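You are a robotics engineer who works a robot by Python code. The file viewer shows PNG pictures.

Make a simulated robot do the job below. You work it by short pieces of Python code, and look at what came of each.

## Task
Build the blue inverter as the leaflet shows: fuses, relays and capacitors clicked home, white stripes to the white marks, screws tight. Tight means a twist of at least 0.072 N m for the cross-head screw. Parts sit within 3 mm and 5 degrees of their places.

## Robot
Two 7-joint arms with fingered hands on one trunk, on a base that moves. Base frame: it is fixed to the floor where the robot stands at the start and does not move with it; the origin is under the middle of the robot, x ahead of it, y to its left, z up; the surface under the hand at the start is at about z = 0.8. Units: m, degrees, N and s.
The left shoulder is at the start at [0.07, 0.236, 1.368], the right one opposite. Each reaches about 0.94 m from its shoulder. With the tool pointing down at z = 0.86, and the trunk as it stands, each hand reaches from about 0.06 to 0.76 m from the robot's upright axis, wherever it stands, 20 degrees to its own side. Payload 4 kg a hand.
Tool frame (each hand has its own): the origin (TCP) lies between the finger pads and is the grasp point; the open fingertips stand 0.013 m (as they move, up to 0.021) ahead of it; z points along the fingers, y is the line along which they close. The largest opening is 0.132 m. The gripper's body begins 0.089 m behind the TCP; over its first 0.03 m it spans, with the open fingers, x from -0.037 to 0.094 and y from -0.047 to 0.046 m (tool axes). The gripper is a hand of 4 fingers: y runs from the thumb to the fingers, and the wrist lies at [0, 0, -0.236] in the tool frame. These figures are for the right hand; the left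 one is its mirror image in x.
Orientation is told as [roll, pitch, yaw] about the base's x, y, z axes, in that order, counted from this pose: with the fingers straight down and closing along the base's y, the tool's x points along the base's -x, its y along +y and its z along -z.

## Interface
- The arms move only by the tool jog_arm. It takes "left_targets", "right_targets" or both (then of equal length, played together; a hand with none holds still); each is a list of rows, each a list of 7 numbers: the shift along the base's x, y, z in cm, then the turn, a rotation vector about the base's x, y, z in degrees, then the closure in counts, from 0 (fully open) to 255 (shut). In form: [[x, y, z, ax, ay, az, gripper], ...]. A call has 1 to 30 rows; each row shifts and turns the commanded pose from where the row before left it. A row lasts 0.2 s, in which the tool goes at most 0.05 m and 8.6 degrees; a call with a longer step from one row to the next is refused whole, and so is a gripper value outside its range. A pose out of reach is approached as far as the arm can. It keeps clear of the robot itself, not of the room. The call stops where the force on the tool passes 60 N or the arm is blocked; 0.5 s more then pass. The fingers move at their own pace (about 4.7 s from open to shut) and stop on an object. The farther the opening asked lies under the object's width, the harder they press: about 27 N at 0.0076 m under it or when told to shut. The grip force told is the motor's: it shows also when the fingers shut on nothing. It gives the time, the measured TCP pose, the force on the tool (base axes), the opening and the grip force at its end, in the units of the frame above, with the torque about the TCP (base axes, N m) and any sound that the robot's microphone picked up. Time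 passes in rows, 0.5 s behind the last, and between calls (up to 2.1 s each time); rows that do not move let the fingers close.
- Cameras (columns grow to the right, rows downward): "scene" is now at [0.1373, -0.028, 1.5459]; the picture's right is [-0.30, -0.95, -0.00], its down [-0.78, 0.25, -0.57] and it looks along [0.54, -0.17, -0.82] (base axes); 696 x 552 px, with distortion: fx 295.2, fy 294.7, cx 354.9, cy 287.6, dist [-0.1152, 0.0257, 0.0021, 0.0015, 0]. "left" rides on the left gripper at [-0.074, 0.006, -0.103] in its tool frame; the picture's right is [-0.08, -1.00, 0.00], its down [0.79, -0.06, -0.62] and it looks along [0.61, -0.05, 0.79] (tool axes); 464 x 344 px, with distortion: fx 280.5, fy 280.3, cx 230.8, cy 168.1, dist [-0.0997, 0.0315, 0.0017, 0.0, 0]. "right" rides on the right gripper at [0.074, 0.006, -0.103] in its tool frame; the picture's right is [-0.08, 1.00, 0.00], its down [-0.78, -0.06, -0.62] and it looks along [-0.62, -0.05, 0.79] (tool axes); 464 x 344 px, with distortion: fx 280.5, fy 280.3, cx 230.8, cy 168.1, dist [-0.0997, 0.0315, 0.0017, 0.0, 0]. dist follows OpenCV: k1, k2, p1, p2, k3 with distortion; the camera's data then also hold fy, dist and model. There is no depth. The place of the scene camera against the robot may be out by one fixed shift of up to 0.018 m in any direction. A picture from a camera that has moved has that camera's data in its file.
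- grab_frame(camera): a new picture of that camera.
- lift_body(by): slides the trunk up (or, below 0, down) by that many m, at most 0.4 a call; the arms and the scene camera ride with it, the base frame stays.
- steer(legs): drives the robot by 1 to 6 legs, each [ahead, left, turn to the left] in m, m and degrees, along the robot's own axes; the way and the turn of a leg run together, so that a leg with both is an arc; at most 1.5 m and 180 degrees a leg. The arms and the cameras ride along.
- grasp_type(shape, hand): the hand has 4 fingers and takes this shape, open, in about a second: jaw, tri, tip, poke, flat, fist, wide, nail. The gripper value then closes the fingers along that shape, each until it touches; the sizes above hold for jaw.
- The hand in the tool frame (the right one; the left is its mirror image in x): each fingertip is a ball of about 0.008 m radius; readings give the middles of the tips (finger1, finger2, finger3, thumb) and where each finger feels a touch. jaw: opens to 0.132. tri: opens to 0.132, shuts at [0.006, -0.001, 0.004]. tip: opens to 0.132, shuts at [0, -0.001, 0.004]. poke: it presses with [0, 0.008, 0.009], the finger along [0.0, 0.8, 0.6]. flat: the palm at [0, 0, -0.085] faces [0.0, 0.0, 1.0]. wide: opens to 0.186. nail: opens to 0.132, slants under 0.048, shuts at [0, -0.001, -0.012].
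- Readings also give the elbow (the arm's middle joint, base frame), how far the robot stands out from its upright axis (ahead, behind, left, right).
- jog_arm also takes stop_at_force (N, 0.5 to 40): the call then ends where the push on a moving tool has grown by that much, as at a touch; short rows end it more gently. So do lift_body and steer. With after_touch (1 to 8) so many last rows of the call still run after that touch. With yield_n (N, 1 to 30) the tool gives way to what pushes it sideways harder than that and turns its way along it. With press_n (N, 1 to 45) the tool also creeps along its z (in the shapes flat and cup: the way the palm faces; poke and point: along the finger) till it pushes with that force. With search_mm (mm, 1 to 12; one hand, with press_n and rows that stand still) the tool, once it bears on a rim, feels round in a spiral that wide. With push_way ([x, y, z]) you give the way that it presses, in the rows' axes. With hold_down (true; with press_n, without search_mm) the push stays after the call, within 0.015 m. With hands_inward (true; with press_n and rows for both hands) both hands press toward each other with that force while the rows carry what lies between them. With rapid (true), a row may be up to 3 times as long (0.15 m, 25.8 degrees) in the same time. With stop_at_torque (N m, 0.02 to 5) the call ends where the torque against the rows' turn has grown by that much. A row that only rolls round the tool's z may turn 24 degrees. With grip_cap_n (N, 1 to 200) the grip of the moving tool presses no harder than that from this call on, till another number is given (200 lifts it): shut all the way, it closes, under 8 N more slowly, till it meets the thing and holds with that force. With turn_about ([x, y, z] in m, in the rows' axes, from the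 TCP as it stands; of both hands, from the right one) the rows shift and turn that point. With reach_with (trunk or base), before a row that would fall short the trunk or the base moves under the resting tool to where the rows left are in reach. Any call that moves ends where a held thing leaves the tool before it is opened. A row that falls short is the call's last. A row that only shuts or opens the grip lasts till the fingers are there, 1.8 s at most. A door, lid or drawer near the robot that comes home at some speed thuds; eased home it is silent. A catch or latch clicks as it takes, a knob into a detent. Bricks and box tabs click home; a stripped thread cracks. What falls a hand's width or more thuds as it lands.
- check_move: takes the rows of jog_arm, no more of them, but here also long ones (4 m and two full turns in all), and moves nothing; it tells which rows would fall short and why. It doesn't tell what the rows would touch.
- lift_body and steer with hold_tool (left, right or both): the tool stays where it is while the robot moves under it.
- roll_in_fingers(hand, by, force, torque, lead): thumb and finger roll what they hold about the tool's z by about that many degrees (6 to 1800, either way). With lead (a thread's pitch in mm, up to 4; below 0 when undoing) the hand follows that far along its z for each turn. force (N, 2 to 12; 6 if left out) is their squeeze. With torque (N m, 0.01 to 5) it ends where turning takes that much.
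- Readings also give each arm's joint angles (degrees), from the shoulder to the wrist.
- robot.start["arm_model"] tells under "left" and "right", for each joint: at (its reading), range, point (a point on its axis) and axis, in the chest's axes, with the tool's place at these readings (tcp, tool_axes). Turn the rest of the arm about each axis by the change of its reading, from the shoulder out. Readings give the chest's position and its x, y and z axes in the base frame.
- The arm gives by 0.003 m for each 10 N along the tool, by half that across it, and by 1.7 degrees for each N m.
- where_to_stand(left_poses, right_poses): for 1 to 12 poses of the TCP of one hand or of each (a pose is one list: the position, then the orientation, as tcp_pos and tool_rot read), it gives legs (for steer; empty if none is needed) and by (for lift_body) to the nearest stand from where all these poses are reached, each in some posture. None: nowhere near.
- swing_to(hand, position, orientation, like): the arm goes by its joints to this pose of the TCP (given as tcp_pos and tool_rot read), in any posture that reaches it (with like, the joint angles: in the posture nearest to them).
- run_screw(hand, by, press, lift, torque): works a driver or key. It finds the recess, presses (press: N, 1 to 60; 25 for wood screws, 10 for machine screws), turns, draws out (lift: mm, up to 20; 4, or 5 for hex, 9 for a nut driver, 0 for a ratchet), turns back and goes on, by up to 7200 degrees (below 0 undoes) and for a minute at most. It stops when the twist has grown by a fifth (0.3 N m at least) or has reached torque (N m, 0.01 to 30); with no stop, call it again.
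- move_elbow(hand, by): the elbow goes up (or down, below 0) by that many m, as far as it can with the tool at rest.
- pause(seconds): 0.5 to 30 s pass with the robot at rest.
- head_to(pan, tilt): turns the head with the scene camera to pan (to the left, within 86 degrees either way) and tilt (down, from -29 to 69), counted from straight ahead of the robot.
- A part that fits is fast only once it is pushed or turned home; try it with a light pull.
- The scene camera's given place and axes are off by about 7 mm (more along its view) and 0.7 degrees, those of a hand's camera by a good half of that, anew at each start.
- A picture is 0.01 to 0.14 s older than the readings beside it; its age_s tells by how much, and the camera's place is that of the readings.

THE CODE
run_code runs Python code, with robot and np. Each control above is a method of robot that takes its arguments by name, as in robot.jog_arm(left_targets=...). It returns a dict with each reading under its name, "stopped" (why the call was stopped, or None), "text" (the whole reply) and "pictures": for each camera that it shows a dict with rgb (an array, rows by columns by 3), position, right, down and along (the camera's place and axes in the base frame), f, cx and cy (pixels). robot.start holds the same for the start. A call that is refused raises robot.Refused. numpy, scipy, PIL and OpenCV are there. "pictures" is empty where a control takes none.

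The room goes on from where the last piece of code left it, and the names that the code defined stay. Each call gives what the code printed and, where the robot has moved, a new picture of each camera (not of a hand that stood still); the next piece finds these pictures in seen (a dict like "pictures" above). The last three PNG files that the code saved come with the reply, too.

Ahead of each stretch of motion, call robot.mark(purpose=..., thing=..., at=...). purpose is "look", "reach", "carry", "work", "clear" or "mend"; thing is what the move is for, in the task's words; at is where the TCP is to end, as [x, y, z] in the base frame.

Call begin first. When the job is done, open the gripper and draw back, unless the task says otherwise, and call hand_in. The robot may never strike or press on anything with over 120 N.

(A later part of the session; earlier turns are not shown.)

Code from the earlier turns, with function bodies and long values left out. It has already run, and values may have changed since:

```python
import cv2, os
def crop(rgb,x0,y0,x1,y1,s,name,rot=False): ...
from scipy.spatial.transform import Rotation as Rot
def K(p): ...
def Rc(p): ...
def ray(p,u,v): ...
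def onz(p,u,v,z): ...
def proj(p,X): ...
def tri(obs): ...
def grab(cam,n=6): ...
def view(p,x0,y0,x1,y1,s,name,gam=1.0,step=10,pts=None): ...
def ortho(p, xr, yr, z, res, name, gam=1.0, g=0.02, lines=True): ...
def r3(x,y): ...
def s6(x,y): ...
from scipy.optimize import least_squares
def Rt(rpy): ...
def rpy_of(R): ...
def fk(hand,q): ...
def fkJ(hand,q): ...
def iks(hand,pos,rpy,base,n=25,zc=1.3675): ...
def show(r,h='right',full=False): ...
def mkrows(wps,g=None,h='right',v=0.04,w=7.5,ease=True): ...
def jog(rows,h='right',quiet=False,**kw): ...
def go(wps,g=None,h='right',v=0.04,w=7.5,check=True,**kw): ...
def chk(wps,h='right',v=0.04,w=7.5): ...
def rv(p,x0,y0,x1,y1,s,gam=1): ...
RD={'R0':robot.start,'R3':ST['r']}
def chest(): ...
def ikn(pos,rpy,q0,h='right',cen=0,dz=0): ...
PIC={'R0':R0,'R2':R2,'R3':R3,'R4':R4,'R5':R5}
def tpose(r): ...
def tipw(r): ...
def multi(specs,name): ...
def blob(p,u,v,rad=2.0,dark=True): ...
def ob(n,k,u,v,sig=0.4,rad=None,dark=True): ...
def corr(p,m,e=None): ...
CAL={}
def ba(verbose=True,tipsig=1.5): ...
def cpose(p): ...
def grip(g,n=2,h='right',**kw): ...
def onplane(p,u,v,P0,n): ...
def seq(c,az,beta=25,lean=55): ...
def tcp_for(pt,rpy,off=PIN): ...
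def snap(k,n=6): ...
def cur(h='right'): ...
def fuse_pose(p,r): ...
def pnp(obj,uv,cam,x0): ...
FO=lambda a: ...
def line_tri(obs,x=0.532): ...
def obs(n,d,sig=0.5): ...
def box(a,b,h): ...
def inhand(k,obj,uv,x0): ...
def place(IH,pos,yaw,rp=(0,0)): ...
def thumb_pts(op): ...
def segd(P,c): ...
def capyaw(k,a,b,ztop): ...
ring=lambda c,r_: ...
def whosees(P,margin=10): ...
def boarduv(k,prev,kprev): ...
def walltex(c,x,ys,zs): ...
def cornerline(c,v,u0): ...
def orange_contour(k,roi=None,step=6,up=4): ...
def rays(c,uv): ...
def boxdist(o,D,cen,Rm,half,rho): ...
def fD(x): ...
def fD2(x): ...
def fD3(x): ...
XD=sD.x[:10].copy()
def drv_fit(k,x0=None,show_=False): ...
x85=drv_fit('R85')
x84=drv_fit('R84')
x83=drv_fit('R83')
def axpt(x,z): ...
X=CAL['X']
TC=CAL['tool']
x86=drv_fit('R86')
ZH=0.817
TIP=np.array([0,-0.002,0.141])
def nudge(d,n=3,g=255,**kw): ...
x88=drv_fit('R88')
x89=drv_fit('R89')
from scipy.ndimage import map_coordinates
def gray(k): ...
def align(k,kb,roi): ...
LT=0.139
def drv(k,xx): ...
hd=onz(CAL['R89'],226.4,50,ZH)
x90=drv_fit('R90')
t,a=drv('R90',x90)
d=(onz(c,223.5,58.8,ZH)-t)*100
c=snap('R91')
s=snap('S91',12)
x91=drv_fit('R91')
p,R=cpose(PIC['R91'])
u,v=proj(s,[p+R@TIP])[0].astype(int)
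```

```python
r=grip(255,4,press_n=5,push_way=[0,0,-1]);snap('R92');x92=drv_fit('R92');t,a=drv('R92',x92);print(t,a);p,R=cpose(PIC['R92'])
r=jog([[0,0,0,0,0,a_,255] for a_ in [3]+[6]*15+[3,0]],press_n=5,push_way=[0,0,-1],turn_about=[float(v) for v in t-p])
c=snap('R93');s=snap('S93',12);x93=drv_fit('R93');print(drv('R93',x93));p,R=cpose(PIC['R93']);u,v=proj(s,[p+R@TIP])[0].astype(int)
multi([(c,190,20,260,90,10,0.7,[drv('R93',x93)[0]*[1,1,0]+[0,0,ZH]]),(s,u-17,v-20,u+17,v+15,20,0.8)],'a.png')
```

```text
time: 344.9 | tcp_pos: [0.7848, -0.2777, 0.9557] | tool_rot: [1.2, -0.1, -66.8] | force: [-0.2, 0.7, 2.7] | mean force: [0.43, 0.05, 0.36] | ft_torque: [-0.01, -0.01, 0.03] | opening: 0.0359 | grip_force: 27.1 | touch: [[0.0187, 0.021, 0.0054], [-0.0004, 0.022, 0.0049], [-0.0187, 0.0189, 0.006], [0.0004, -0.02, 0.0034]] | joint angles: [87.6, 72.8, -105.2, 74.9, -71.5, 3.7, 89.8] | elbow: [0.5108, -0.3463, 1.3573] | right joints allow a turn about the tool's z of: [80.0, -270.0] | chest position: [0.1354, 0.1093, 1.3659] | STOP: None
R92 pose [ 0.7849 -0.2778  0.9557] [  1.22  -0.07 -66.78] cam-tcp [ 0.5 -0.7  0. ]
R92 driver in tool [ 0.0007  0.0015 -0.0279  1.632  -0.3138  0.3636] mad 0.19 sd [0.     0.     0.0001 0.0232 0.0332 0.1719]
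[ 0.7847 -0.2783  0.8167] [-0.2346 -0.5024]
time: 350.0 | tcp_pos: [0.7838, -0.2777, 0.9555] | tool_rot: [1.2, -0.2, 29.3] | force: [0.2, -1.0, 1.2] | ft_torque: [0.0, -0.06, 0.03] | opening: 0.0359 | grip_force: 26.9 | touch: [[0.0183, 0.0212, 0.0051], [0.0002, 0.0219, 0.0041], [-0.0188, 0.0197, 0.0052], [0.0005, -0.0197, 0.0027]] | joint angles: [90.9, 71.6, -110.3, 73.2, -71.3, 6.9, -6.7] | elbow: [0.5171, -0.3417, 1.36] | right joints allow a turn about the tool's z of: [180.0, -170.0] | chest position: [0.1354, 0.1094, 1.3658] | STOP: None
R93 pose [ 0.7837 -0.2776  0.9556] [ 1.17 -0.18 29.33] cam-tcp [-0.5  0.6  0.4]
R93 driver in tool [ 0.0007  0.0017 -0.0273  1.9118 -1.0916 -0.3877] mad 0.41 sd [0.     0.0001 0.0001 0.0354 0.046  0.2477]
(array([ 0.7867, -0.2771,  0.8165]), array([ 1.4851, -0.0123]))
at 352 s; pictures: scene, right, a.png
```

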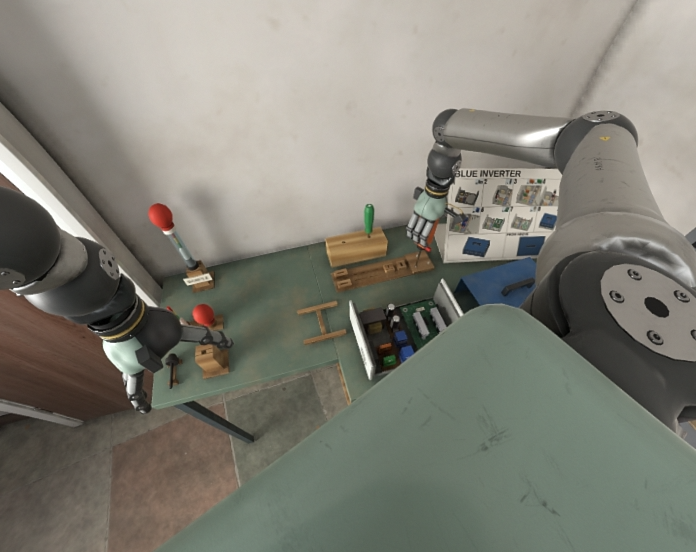

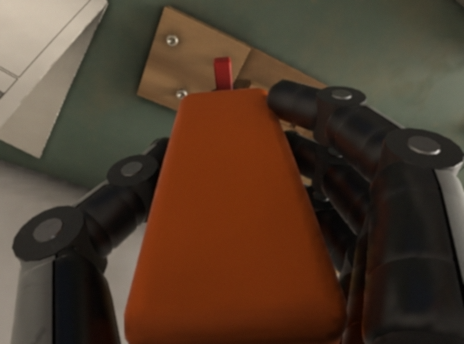

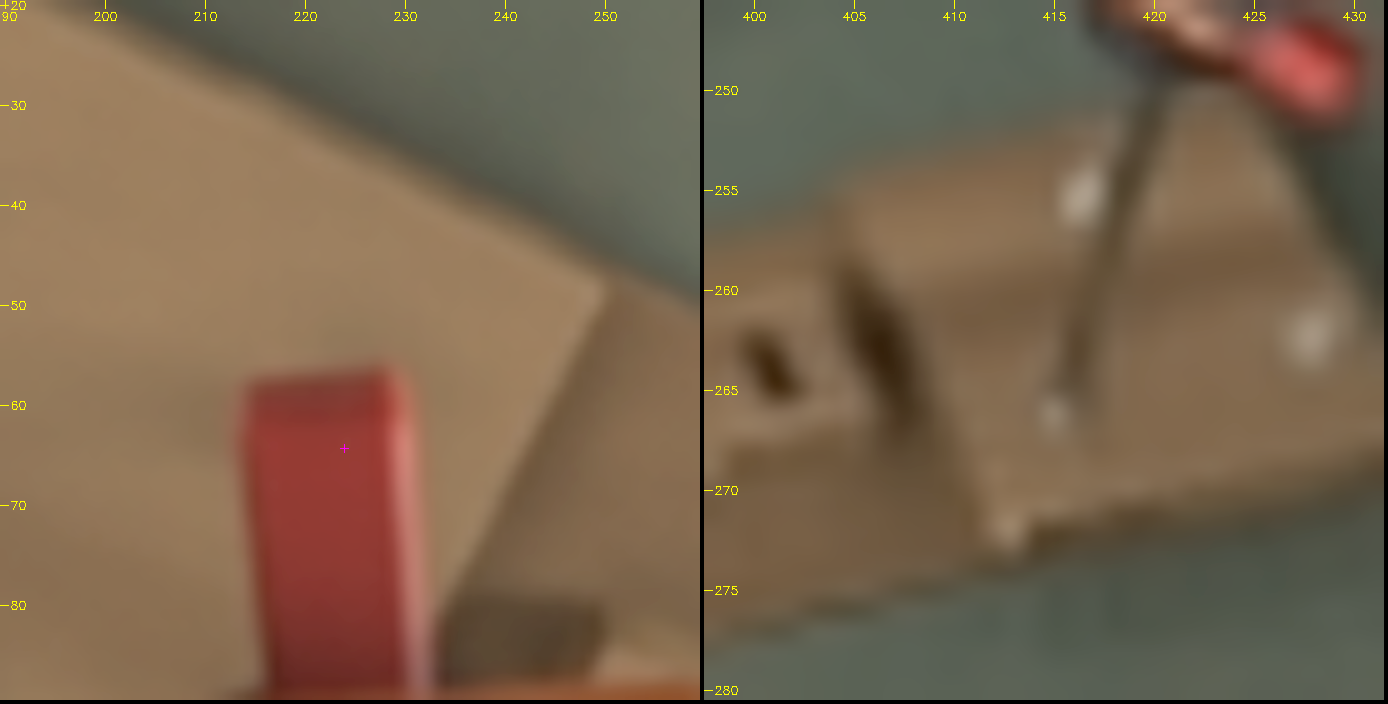

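```python
multi([(CAL['R93'],160,28,186,54,14,0.7),(CAL['R93'],168,81,194,107,14,0.7),(CAL['R86'],164,43,190,69,14,0.7),(CAL['R49'],41,45,67,71,14,0.7),(CAL['R49'],127,43,153,69,14,0.7),(CAL['R49'],99,111,125,137,14,0.7),(CAL['R64'],424,127,450,153,14,0.7),(CAL['R66'],424,120,450,146,14,0.7),(CAL['R89'],213,37,239,63,14,0.7)],'a.png')
print(whosees(X['sc1']))
def dpt(x,q): return x[:3]+Rot.from_euler('xyz',x[3:6],degrees=True).as_matrix()@np.array(q)
for k,xx in [('83',x83),('84',x84),('85',x85),('86',x86),('88',x88),('89',x89),('91',x91),('93',x93)]: print(k,proj(TC,[dpt(xx,[0.0315,s_*0.004,0.067]) for s_ in(-1,1)]).round(1).tolist())
multi([(CAL['R'+k],205,48,243,96,9,0.7) for k in ['83','84','85','86','88','89','91','93']],'b.png')
```

```text
[('R0', 299, 211, 0.61), ('R2', 104, 83, 0.47), ('S0', 366, 240, 1.01), ('S3', 414, 265, 0.98), ('S8', 414, 266, 0.98), ('S16', 414, 266, 0.98), ('S21', 414, 266, 0.98), ('S30', 415, 266, 0.98), ('S44', 415, 266, 0.98), ('S45', 415, 266, 0.98), ('R49', 141, 56, 0.16), ('R50', 126, 74, 0.14), ('R51', 140, 54, 0.17), ('S52', 415, 266, 0.98), ('R64', 437, 139, 0.22), ('R66', 437, 131, 0.22), ('S67', 415, 266, 0.98), ('S72', 415, 266, 0.98), ('S77', 415, 266, 0.98), ('S79', 415, 266, 0.98), ('S80', 415, 266, 0.98), ('S81', 415, 266, 0.98), ('S85', 415, 266, 0.98), ('R86', 226, 52, 0.27), ('S86', 415, 265, 0.98), ('R87', 225, 59, 0.26), ('R88', 228, 57, 0.25), ('S88', 415, 265, 0.98), ('R89', 228, 50, 0.28), ('S89', 415, 265, 0.98), ('R90', 225, 59, 0.25), ('R91', 227, 60, 0.25), ('S91', 415, 265, 0.98), ('R92', 226, 61, 0.25), ('R93', 223, 63, 0.25), ('S93', 415, 265, 0.98)]
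83 [[211.7, 57.2], [228.2, 55.8]]
84 [[214.6, 57.5], [231.2, 56.2]]
85 [[213.9, 57.2], [230.4, 56.0]]
86 [[212.8, 56.8], [229.4, 55.3]]
88 [[214.1, 56.7], [230.8, 55.4]]
89 [[213.5, 57.0], [230.2, 55.7]]
91 [[213.7, 57.2], [230.3, 56.0]]
93 [[212.6, 58.7], [229.1, 57.1]]
at 352 s; pictures: a.png, b.png
```

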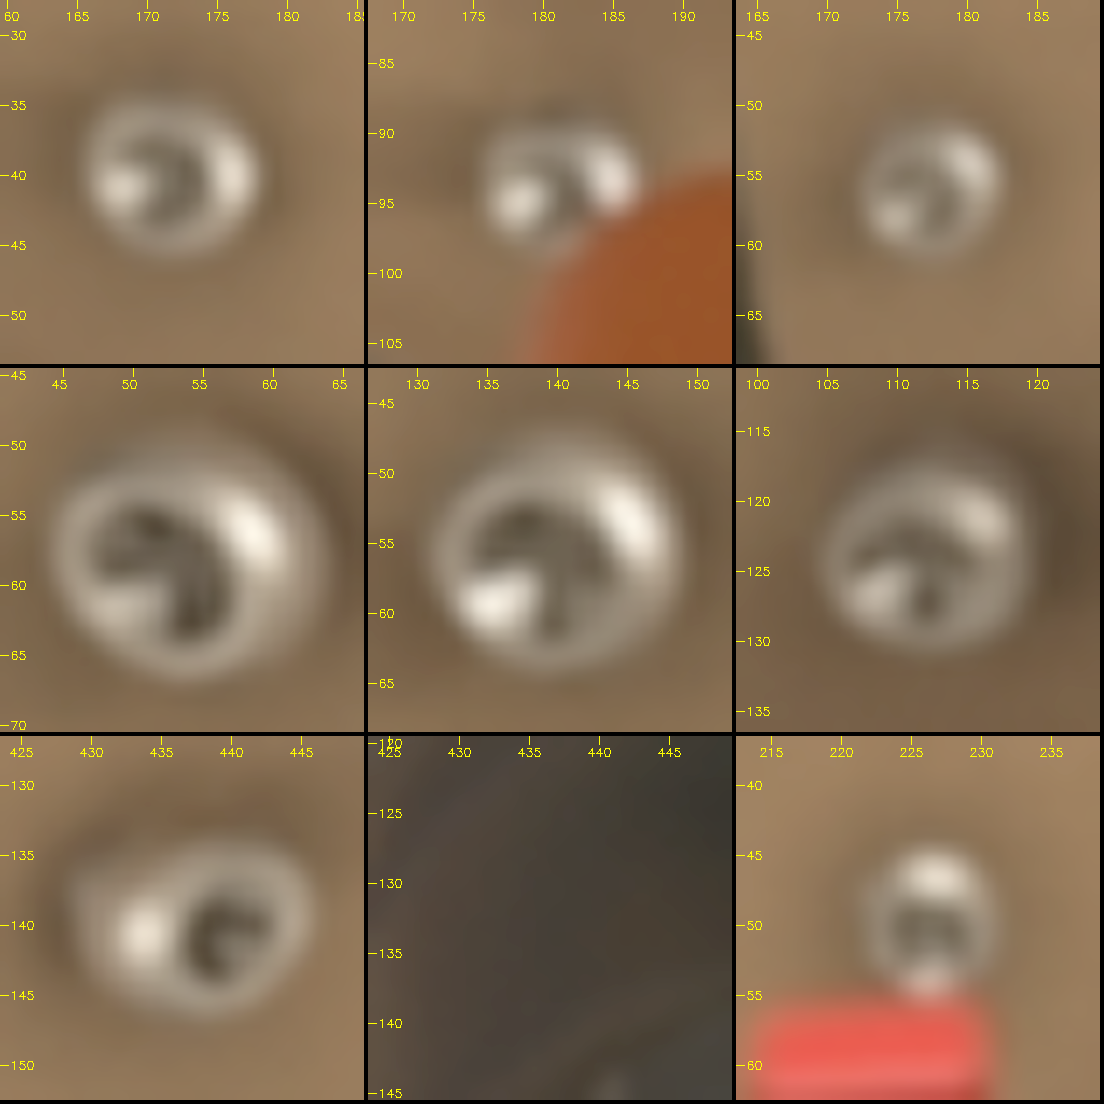

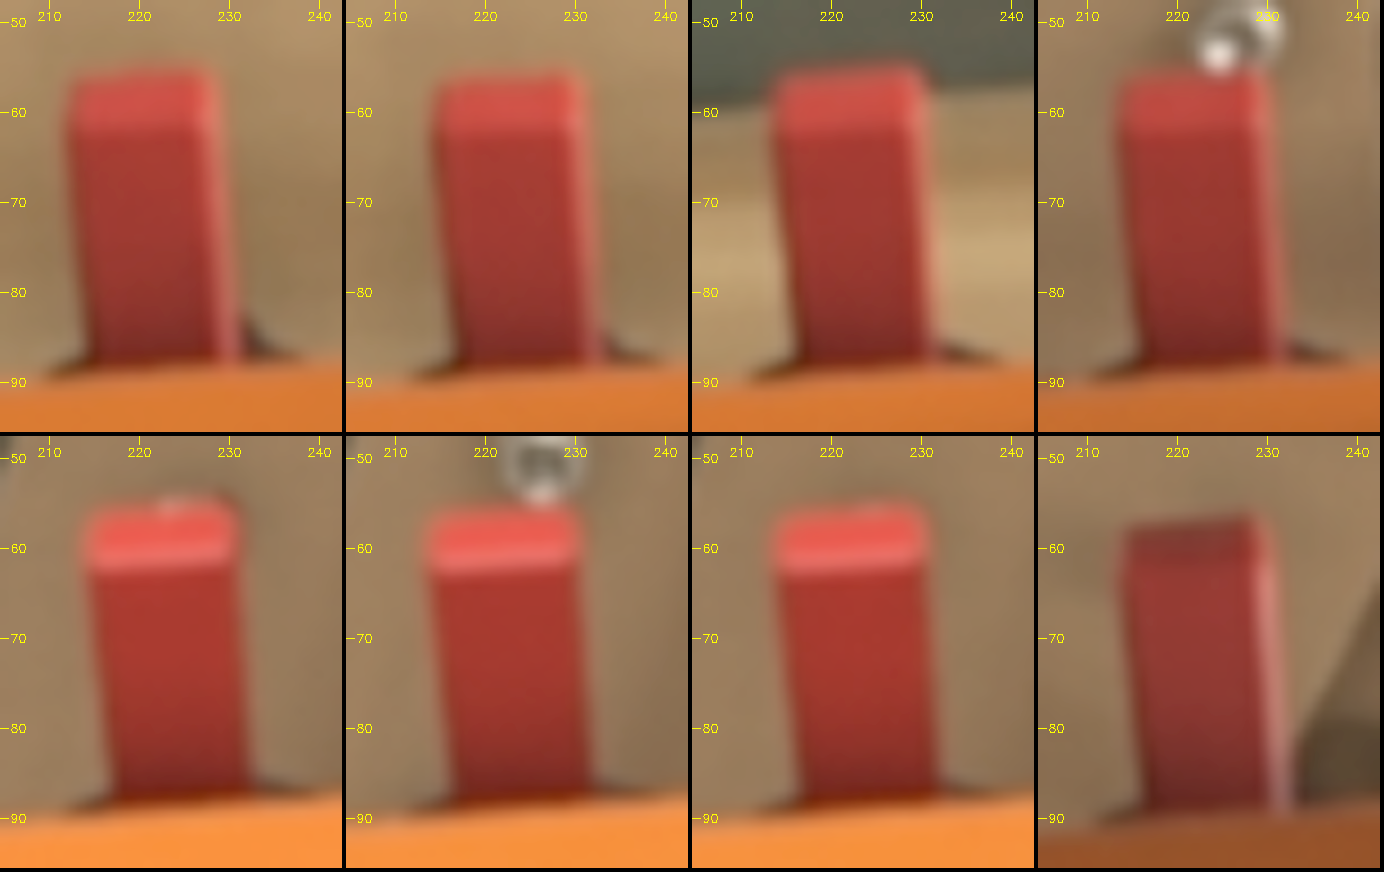

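```python
c=CAL['R93'];b2=onz(c,172,40.5,ZH)-onz(CAL['R86'],177.3,56.2,ZH);h1=onz(CAL['R86'],227,51.6,ZH)+b2;print('tip - screw',(drv('R93',x93)[0]-h1)*1000)
r=jog([[0.06,0.03,0,0,0,0,255]]*2+[[0,0,0,0,0,0,255]],press_n=5,push_way=[0,0,-1]);snap('R94');x94=drv_fit('R94');print(drv('R94',x94))
robot.mark(purpose='carry',thing='screw',at=[0.637,-0.173,0.98])
r=jog([[0,0,z,0,0,0,255] for z in (0.1,0.15,0.2,0.25,0.3,0.4,0.5,0.6,0.5)])
c=snap('R95');s=snap('S95',12);x95=drv_fit('R95');print(drv('R95',x95));p,R=cpose(PIC['R95']);u,v=proj(s,[p+R@TIP])[0].astype(int)
multi([(c,190,20,260,90,10,0.7),(s,u-17,v-20,u+17,v+15,20,0.8)],'a.png')
```

```text
tip - screw [ 0.2769 -0.42   -0.4766]
time: 355.0 | tcp_pos: [0.7826, -0.2773, 0.956] | tool_rot: [1.2, -0.2, 29.2] | force: [0.4, -0.4, 1.6] | ft_torque: [0.0, -0.05, 0.05] | opening: 0.0359 | grip_force: 27.1 | touch: [[0.0192, 0.0209, 0.0048], [0.0002, 0.0219, 0.0048], [-0.0193, 0.0193, 0.0051], [0.0009, -0.0201, 0.0031]] | joint angles: [90.9, 71.4, -110.2, 72.9, -71.4, 7.0, -6.6] | elbow: [0.5202, -0.3395, 1.3588] | right joints allow a turn about the tool's z of: [180.0, -170.0] | chest position: [0.1357, 0.1094, 1.3658] | STOP: None
R94 pose [ 0.7829 -0.2773  0.956 ] [ 1.2  -0.14 29.24] cam-tcp [ 2.3 -0.3 -0.1]
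R94 driver in tool [ 0.0012  0.0025 -0.0268  1.7072 -0.261  -4.3594] mad 0.32 sd [0.0001 0.0001 0.0001 0.0327 0.0705 0.5694]
(array([ 0.7829, -0.2768,  0.817 ]), array([ 0.6993, -0.1647]))
time: 357.6 | tcp_pos: [0.7838, -0.2771, 0.984] | tool_rot: [1.3, -0.3, 29.2] | force: [-0.1, 0.5, -2.9] | ft_torque: [-0.03, -0.02, -0.02] | opening: 0.0359 | grip_force: 26.7 | touch: [[0.0184, 0.021, 0.0054], [-0.0001, 0.022, 0.005], [-0.0189, 0.019, 0.0044], [-0.0003, -0.0202, 0.0032]] | joint angles: [94.0, 72.6, -108.6, 74.4, -75.8, 6.3, -6.9] | elbow: [0.5131, -0.3432, 1.3643] | right joints allow a turn about the tool's z of: [180.0, -170.0] | chest position: [0.1368, 0.1089, 1.3667] | STOP: None
R95 pose [ 0.7839 -0.2771  0.9838] [ 1.27 -0.22 29.17] cam-tcp [ 1.  -0.3 -1. ]
R95 driver in tool [ 0.0007  0.0018 -0.0274  1.5478 -0.276  -1.5004] mad 0.35 sd [0.     0.0001 0.0001 0.0314 0.0478 0.2728]
(array([ 0.7843, -0.2764,  0.8448]), array([0.6017, 0.0239]))
at 358 s; pictures: scene, right, a.png
```

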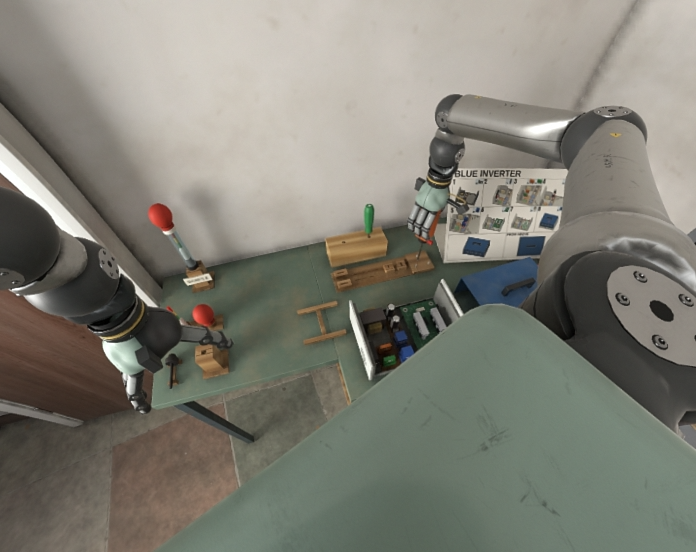

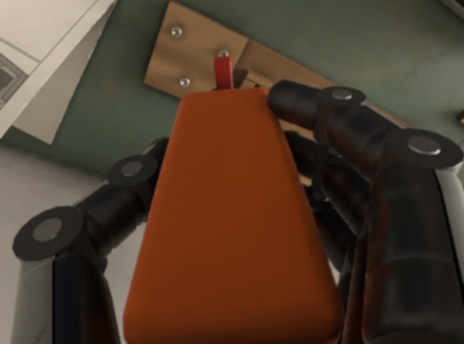

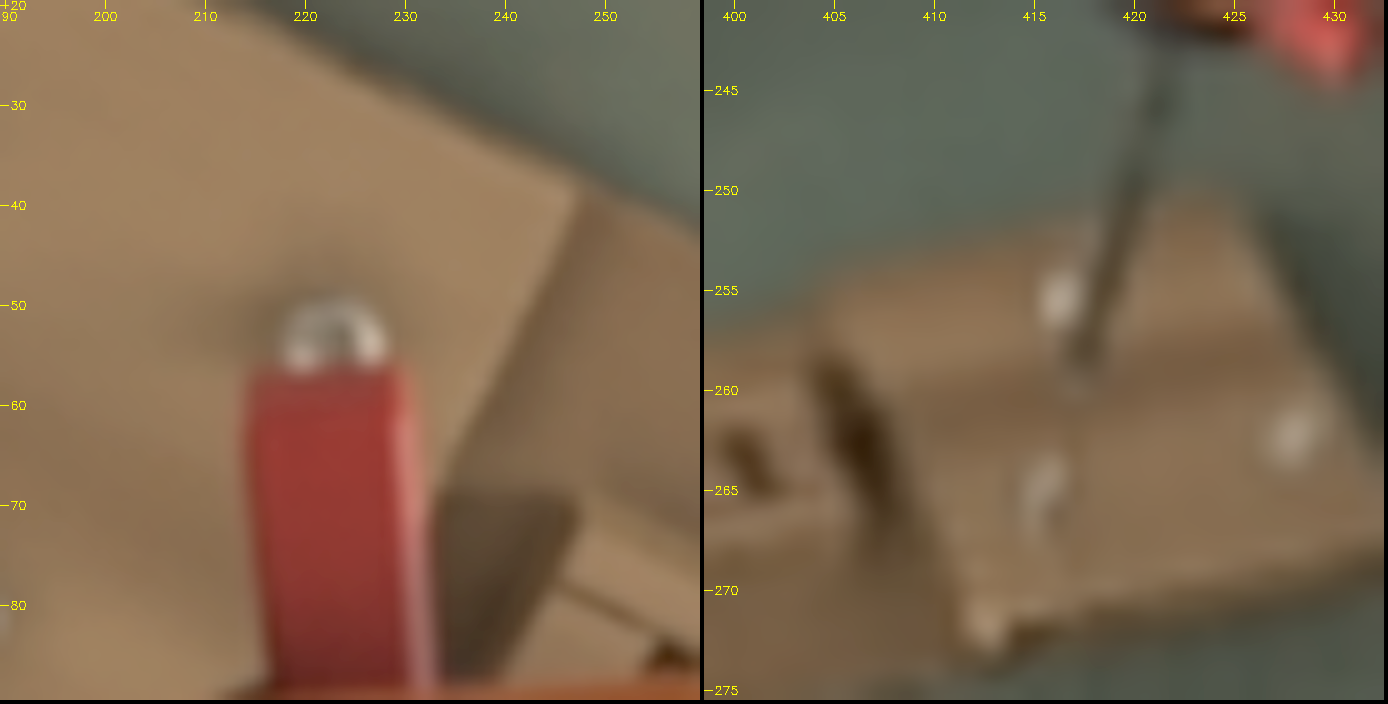

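```python
def edge_scan(im,p0,n,half=4.0,fn=None):
    ts=np.arange(-half,half+.01,0.2);q=np.array(p0)+ts[:,None]*np.array(n);tn=np.array([-n[1],n[0]])
    v=np.mean([map_coordinates(im,[q[:,1]+a*tn[1],q[:,0]+a*tn[0]],order=1,mode='nearest') for a in(-1,0,1)],0)
    g=-np.diff(v);i=g.argmax();w=np.maximum(g-0.4*g[i],0)*(np.abs(np.arange(len(g))-i)<10)
    return np.array(p0)+np.array(n)*((ts[:-1]+0.1)@w/w.sum()),v[max(i-10,0)]-v[min(i+10,len(v)-1)]
def drv_meas(k):
    im=PIC[k]['rgb'].astype(np.float32);f=im[...,0]-0.3*im[...,1]-0.7*im[...,2];pts=[]
    for v in list(range(104,132,4))+list(range(226,312,6)): pts.append(edge_scan(f,(181-(v-100)*0.305,v),(-1,0),10)[0])
    for v in list(range(246,312,4)): pts.append(edge_scan(f,(316+(v-240)*0.33,v),(1,0),10)[0])
    for v in range(122,131,2): pts.append(edge_scan(f,(279+(v-120)*0.3,v),(1,0),5)[0])
    for u in list(range(192,207,2))+list(range(243,258,2)): pts.append(edge_scan(f,(u,92-(u-192)*0.075),(0,-1),5)[0])
    g=im[...,0]-im[...,1];bl=[edge_scan(g,(214+(v-60)*0.11,v),(-1,0),4)[0] for v in range(64,84,3)];br=[edge_scan(-im[...,1]-im[...,2]+2*im[...,0],(229.5+(v-60)*0.07,v),(1,0),4)[0] for v in range(64,84,3)]
    return np.array(pts),np.mean(bl,0),np.mean(br,0)
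def drv_fit(k):
    ct,bl,br=drv_meas(k);D=rays(TC,ct)
    f=lambda x:np.r_[boxdist(np.array(TC['position']),D,x[:3],Rot.from_euler('xyz',x[3:6],degrees=True).as_matrix(),XD[6:9],XD[9]),[(x[5]-0.3)*0.7]*10]
    s_=least_squares(f,[0.0006,0.001,-0.0275,1,-0.2,0.3],x_scale=[.001]*3+[1]*3,loss='soft_l1',f_scale=0.4,jac='3-point')
    print(k,'driver',(s_.x[:3]*1000).round(1),s_.x[3:].round(2),'mad',np.median(np.abs(s_.fun)).round(2),'tip',(axpt(s_.x,LT)*1000).round(1),'bar',bl[0].round(1),br[0].round(1));return s_.x
for k in range(83,96): globals()['x%d'%k]=drv_fit('R%d'%k)
for k in range(86,96):
    r_=RD['R%d'%k];print(k,(np.array(fk('right',r_['right_joint angles'])[0])*1000).round(1),r_['chest position'],(cpose(PIC['R%d'%k])[0]*1000).round(1))
t,a=drv('R95',x95);print(t,a,(t-onz(CAL['R95'],222.7,53.6,ZH))*1000)
```

```text
R83 driver [  2.1  -0.  -28.4] [ 1.34 -2.01  0.44] mad 0.27 tip [ -3.7  -4.  139. ] bar 213.2 230.3
R84 driver [  0.1   0.3 -26.3] [ 0.16 -0.49  0.31] mad 0.13 tip [ -1.3  -0.2 139. ] bar 215.3 232.3
R85 driver [ -0.    0.4 -26.5] [ 0.95 -0.17  0.39] mad 0.17 tip [ -0.5  -2.3 139. ] bar 215.0 231.7
R86 driver [  0.1   0.3 -27.7] [0.78 0.42 0.2 ] mad 0.13 tip [  1.4  -2.  139. ] bar 214.6 231.6
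R87 driver [  0.3   0.2 -28.5] [0.87 0.68 0.22] mad 0.1 tip [  2.3  -2.3 139. ] bar 214.5 231.6
R88 driver [  0.3   1.1 -27.4] [ 1.13 -0.07  0.29] mad 0.09 tip [  0.2  -2.1 139. ] bar 215.3 231.7
R89 driver [  0.5   1.4 -27.3] [ 1.58 -0.37  0.34] mad 0.12 tip [ -0.6  -3.2 139. ] bar 214.6 231.2
R90 driver [  0.5   1.4 -27.4] [ 1.6  -0.31  0.32] mad 0.1 tip [ -0.4  -3.2 139. ] bar 214.7 231.3
R91 driver [  0.5   1.4 -27.4] [ 1.51 -0.4   0.34] mad 0.11 tip [ -0.6  -3.  139. ] bar 214.9 231.3
R92 driver [  0.4   1.4 -27.6] [ 1.64 -0.31  0.32] mad 0.1 tip [ -0.4  -3.3 139. ] bar 214.5 231.1
R93 driver [  0.    1.1 -25.2] [ 2.29 -1.58  0.16] mad 0.16 tip [ -4.5  -5.4 139. ] bar 214.8 231.9
R94 driver [ -0.2   1.1 -24.9] [ 2.24 -1.4   0.16] mad 0.16 tip [ -4.2  -5.3 139. ] bar 214.9 232.0
R95 driver [ -0.1   1.1 -25.3] [ 2.08 -1.18  0.24] mad 0.14 tip [ -3.5  -4.9 139. ] bar 215.2 232.2
86 [ 476.7 -585.  -376.4] [0.1361, 0.1098, 1.3653] [ 786.3 -275.1  984.6]
87 [ 476.9 -583.9 -395.2] [0.1361, 0.1099, 1.3653] [ 785.4 -274.7  965.9]
88 [ 473.3 -587.6 -403.9] [0.1362, 0.1099, 1.3653] [ 783.8 -280.6  957.7]
89 [ 472.8 -587.2 -373.6] [0.1359, 0.1098, 1.3653] [ 783.3 -279.2  986.9]
90 [ 475.8 -586.3 -399.7] [0.1362, 0.1099, 1.3653] [ 785.8 -277.1  961.1]
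91 [ 474.7 -586.4 -404.8] [0.136, 0.1099, 1.3653] [ 784.6 -278.   956. ]
92 [ 475.6 -586.4 -406.1] [0.1354, 0.1093, 1.3659] [ 784.9 -277.8  955.7]
93 [ 472.7 -586.8 -406.5] [0.1354, 0.1094, 1.3658] [ 783.7 -277.6  955.6]
94 [ 474.1 -586.7 -405.8] [0.1357, 0.1094, 1.3658] [ 782.9 -277.3  956. ]
95 [ 474.3 -585.6 -377.4] [0.1368, 0.1089, 1.3667] [ 783.9 -277.1  983.8]
[ 0.7883 -0.2768  0.8448] [ 1.6183 -0.035 ] [ 2.107   0.9524 27.7875]
at 358 s; pictures: none, as the robot has not moved
```

```python
def tip_of(xx,piv=(0,0.0005)):
    top=axpt(xx,-0.075);pv=np.array([*piv,0.005]);return pv+(pv-top)*(LT-0.005)/0.08
p,R=cpose(PIC['R95']);TIP=tip_of(x95);t=p+R@TIP;hd=onz(CAL['R95'],222.7,53.6,ZH);d=hd+[0,0,0.004]-t;print(TIP,d*1000)
robot.mark(purpose='mend',thing='screw',at=[0.785,-0.278,0.955])
r=nudge(d,5);c=snap('R96');x96=drv_fit('R96')
def track(k,kp,pts,win=15):
    a=cv2.cvtColor(PIC[kp]['rgb'],cv2.COLOR_RGB2GRAY);b=cv2.cvtColor(PIC[k]['rgb'],cv2.COLOR_RGB2GRAY);b=np.clip(b*(a.mean()/b.mean()),0,255).astype(np.uint8)
    g=np.float32([proj(CAL[k],[onz(CAL[kp],u,v,z)])[0] for u,v,z in pts]).reshape(-1,1,2)
    n,st,er=cv2.calcOpticalFlowPyrLK(a,b,np.float32([q[:2] for q in pts]).reshape(-1,1,2),g.copy(),winSize=(win,win),maxLevel=0,flags=cv2.OPTFLOW_USE_INITIAL_FLOW)
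    return np.array([onz(CAL[k],*map(float,m),q[2])-onz(CAL[kp],*q) for m,q in zip(n.reshape(-1,2),pts)])
F95=[(177,32,ZH),(185,82,ZH),(249,39,0.815),(145,82,0.815)]
sh=track('R96','R95',F95);print(sh*1000);p,R=cpose(PIC['R96']);print('tip-screw',(p+R@TIP-hd-sh[:2].mean(0))*1000)
```

```text
[-0.0016 -0.0035  0.139 ] [  0.2743  -1.3069 -23.8127]
time: 358.9 | tcp_pos: [0.7838, -0.2792, 0.9596] | tool_rot: [1.3, -0.2, 29.2] | force: [0.0, -0.2, -3.2] | ft_torque: [0.02, 0.02, -0.02] | opening: 0.0359 | grip_force: 27.2 | touch: [[0.019, 0.0206, 0.0052], [0.0, 0.0221, 0.0058], [-0.0189, 0.0197, 0.0054], [-0.0001, -0.0195, 0.0029]] | joint angles: [90.8, 71.6, -109.1, 72.8, -72.4, 6.8, -7.1] | elbow: [0.518, -0.338, 1.3579] | right joints allow a turn about the tool's z of: [180.0, -170.0] | chest position: [0.137, 0.1088, 1.3667] | STOP: None
R96 pose [ 0.784  -0.2792  0.9594] [ 1.31 -0.15 29.22] cam-tcp [ 1.2 -0.3 -1.7]
R96 driver [ -0.1   1.  -25. ] [ 2.13 -1.27  0.2 ] mad 0.16 tip [ -3.7  -5.1 139. ] bar 215.3 232.1
[[-0.3442 -0.1002  0.    ]
 [-0.6692 -0.0889  0.    ]
 [-0.7271 -0.4197  0.    ]
 [-0.4455 -0.0528  0.    ]]
tip-screw [ 0.0754 -0.6939  3.3126]
at 359 s; pictures: scene, right
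```

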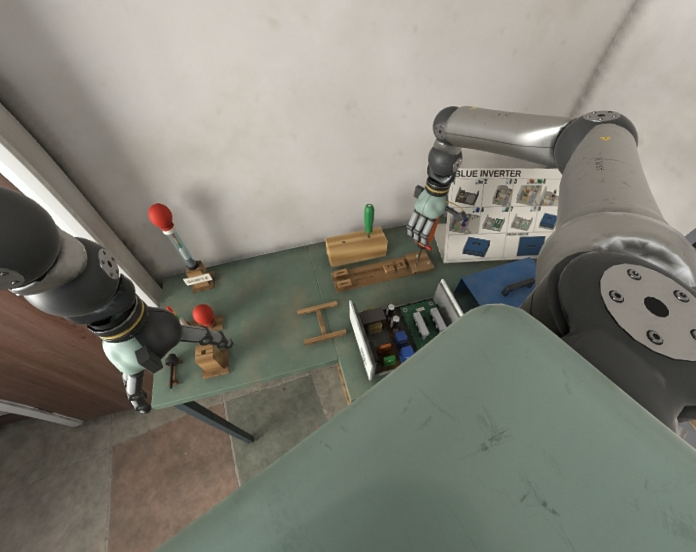

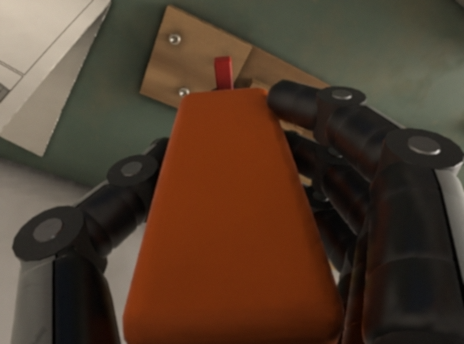

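```python
r=jog([[0,0.03,-0.05,0,0,0,255]]*2+[[0,0,-0.07,0,0,0,255]]*12,stop_at_force=2.5);snap('R97');x97=drv_fit('R97');print(tip_of(x97))
print((np.array(fk('right',r['right_joint angles'])[0])*1000).round(1))
r=grip(255,10,press_n=13,push_way=[0,0,-1]);c=snap('R98');x98=drv_fit('R98');print(tip_of(x98))
print((np.array(fk('right',r['right_joint angles'])[0])*1000).round(1))
for k,xx in [('R97',x97),('R98',x98)]:
    sh=track(k,'R95',F95);p,R=cpose(PIC[k]);print(sh*1000,'tip-screw',(p+R@tip_of(xx)-hd-sh[:2].mean(0))*1000)
s=snap('S98',12);u,v=proj(s,[p+R@TIP])[0].astype(int)
multi([(c,190,20,260,90,10,0.7),(s,u-17,v-20,u+17,v+15,20,0.8)],'a.png')
```

```text
time: 361.3 | tcp_pos: [0.7847, -0.2784, 0.9554] | tool_rot: [1.3, -0.2, 29.2] | force: [0.3, -0.2, -3.2] | ft_torque: [0.01, -0.01, -0.03] | opening: 0.0359 | grip_force: 27.0 | touch: [[0.0189, 0.0208, 0.0048], [-0.0002, 0.0211, 0.0055], [-0.0186, 0.0191, 0.005], [-0.0008, -0.0202, 0.0027]] | joint angles: [90.2, 71.5, -109.0, 72.7, -71.9, 6.7, -7.0] | elbow: [0.5176, -0.3377, 1.3579] | right joints allow a turn about the tool's z of: [180.0, -170.0] | chest position: [0.137, 0.1088, 1.3667] | stopped in row 9 (right hand): the force on the tool changed by as much as was asked; the commanded pose now lies on the row's line, as far along as the tool got | STOP: stopped in row 9 (right hand): the force on the tool changed by as much as was asked; the commanded pose now lies on the row's line, as far along as the tool got
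R97 pose [ 0.7848 -0.2783  0.9555] [ 1.3  -0.16 29.19] cam-tcp [0.9 0.8 0.3]
R97 driver [  0.2   1.2 -26.1] [ 1.98 -0.98  0.24] mad 0.14 tip [ -2.6  -4.5 139. ] bar 215.1 232.0
[-0.0017 -0.0035  0.139 ]
[ 473.9 -587.3 -404.9]
time: 363.5 | tcp_pos: [0.7865, -0.2769, 0.9543] | tool_rot: [1.2, -0.3, 29.3] | force: [0.0, -0.9, 7.4] | mean force: [-0.21, -0.06, 9.07] | ft_torque: [-0.04, 0.04, -0.03] | opening: 0.0367 | grip_force: 27.3 | touch: [[0.0191, 0.0207, 0.0049], [-0.0008, 0.0216, 0.0046], [-0.0193, 0.0204, 0.0056], [-0.0003, -0.0205, 0.0036]] | joint angles: [89.7, 71.0, -108.9, 71.9, -71.4, 7.0, -7.3] | elbow: [0.5171, -0.3373, 1.3568] | right joints allow a turn about the tool's z of: [180.0, -170.0] | chest position: [0.135, 0.112, 1.3658] | STOP: None
R98 pose [ 0.7865 -0.2769  0.9544] [ 1.26 -0.32 29.3 ] cam-tcp [ 0.2 -0.2  0.9]
R98 driver [ -0.7   1.3 -24.4] [ 2.51 -1.    0.08] mad 0.33 tip [ -3.6  -5.9 139. ] bar 214.8 232.0
[-0.0002 -0.0045  0.139 ]
[ 477.  -587.5 -407.4]
[[ 0.2039 -0.0187  0.    ]
 [-0.2498  0.0389  0.    ]
 [ 0.1385 -0.0904  0.    ]
 [-0.1712  0.0203  0.    ]] tip-screw [ 0.5869  0.1944 -0.5864]
[[ 0.2722 -0.3591  0.    ]
 [ 0.057  -0.2838  0.    ]
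 [ 0.3219 -0.6015  0.    ]
 [-0.0462 -0.3545  0.    ]] tip-screw [ 1.7406  0.3524 -1.6229]
at 366 s; pictures: scene, right, a.png
```

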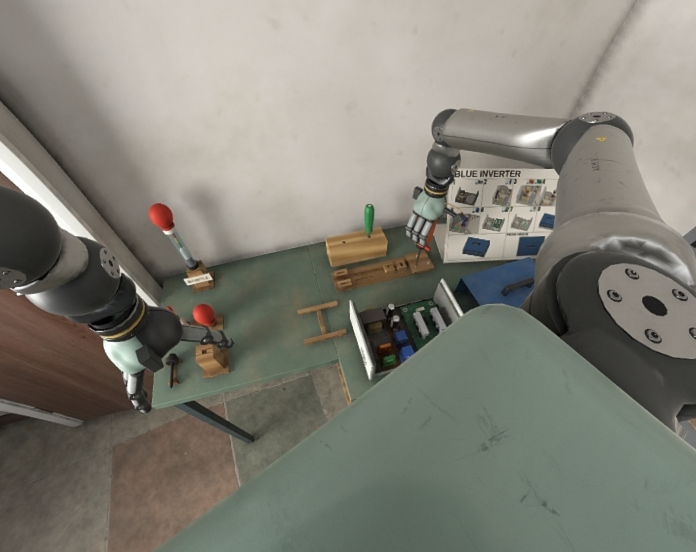

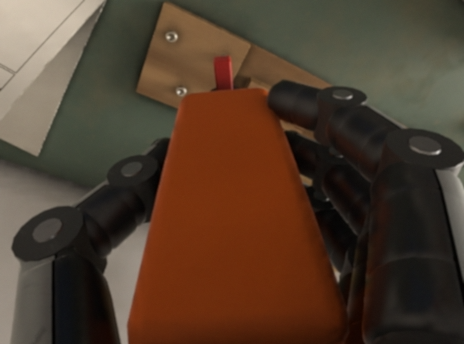

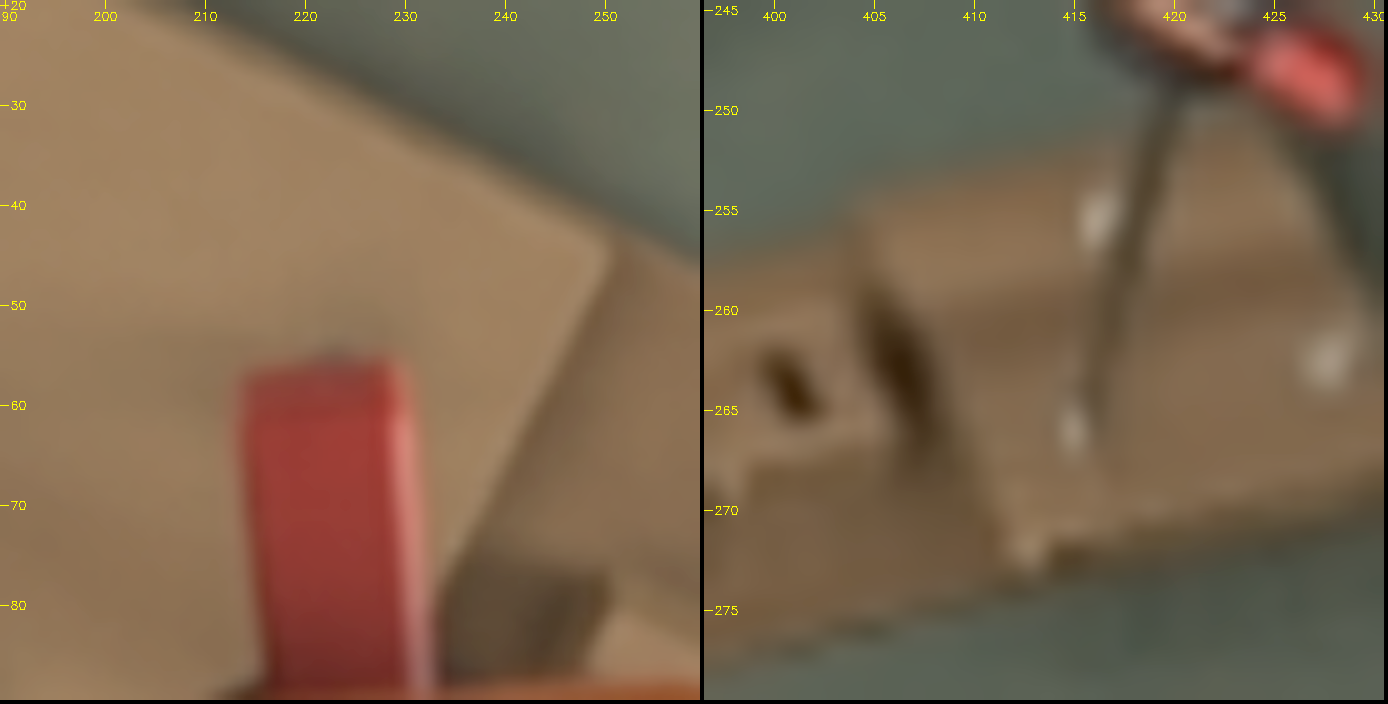

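```python
r=jog([[0,0,z,0,0,0,255] for z in (0.1,0.1,0.1,0.1,0.1,0.15,0.15,0.2,0.2,0.2,0.1)])
c=snap('R99');s=snap('S99',12);x99=drv_fit('R99');print(tip_of(x99));p,R=cpose(PIC['R99']);u,v=proj(s,[p+R@TIP])[0].astype(int)
sh=track('R99','R95',F95);print(sh*1000,'tip-screw',(p+R@tip_of(x99)-hd-sh[:2].mean(0))*1000)
multi([(c,190,20,260,90,10,0.7,[hd+sh[:2].mean(0)]),(s,u-17,v-20,u+17,v+15,20,0.8)],'a.png')
```

```text
time: 370.6 | tcp_pos: [0.7855, -0.2771, 0.9653] | tool_rot: [1.3, -0.2, 29.2] | force: [-0.2, -0.3, -2.7] | ft_torque: [0.0, 0.0, -0.02] | opening: 0.0364 | grip_force: 26.5 | touch: [[0.0189, 0.0204, 0.0043], [-0.0007, 0.0223, 0.0053], [-0.0188, 0.0201, 0.0042], [0.0, -0.0201, 0.0037]] | joint angles: [91.0, 71.9, -108.2, 73.0, -73.4, 6.5, -7.2] | elbow: [0.5179, -0.34, 1.3594] | right joints allow a turn about the tool's z of: [180.0, -170.0] | chest position: [0.1364, 0.1095, 1.3666] | STOP: None
R99 pose [ 0.7856 -0.2773  0.9653] [ 1.31 -0.11 29.18] cam-tcp [ 0.4 -1.3 -0.1]
R99 driver [ -0.4   1.1 -25. ] [ 2.25 -0.92  0.23] mad 0.15 tip [ -3.   -5.3 139. ] bar 214.9 232.0
[-0.0007 -0.0039  0.139 ]
[[1.0509 1.4139 0.    ]
 [0.9569 1.5551 0.    ]
 [1.0563 1.1399 0.    ]
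 [0.6756 1.5256 0.    ]] tip-screw [-0.5036 -1.1361  9.2391]
at 371 s; pictures: scene, right, a.png
```

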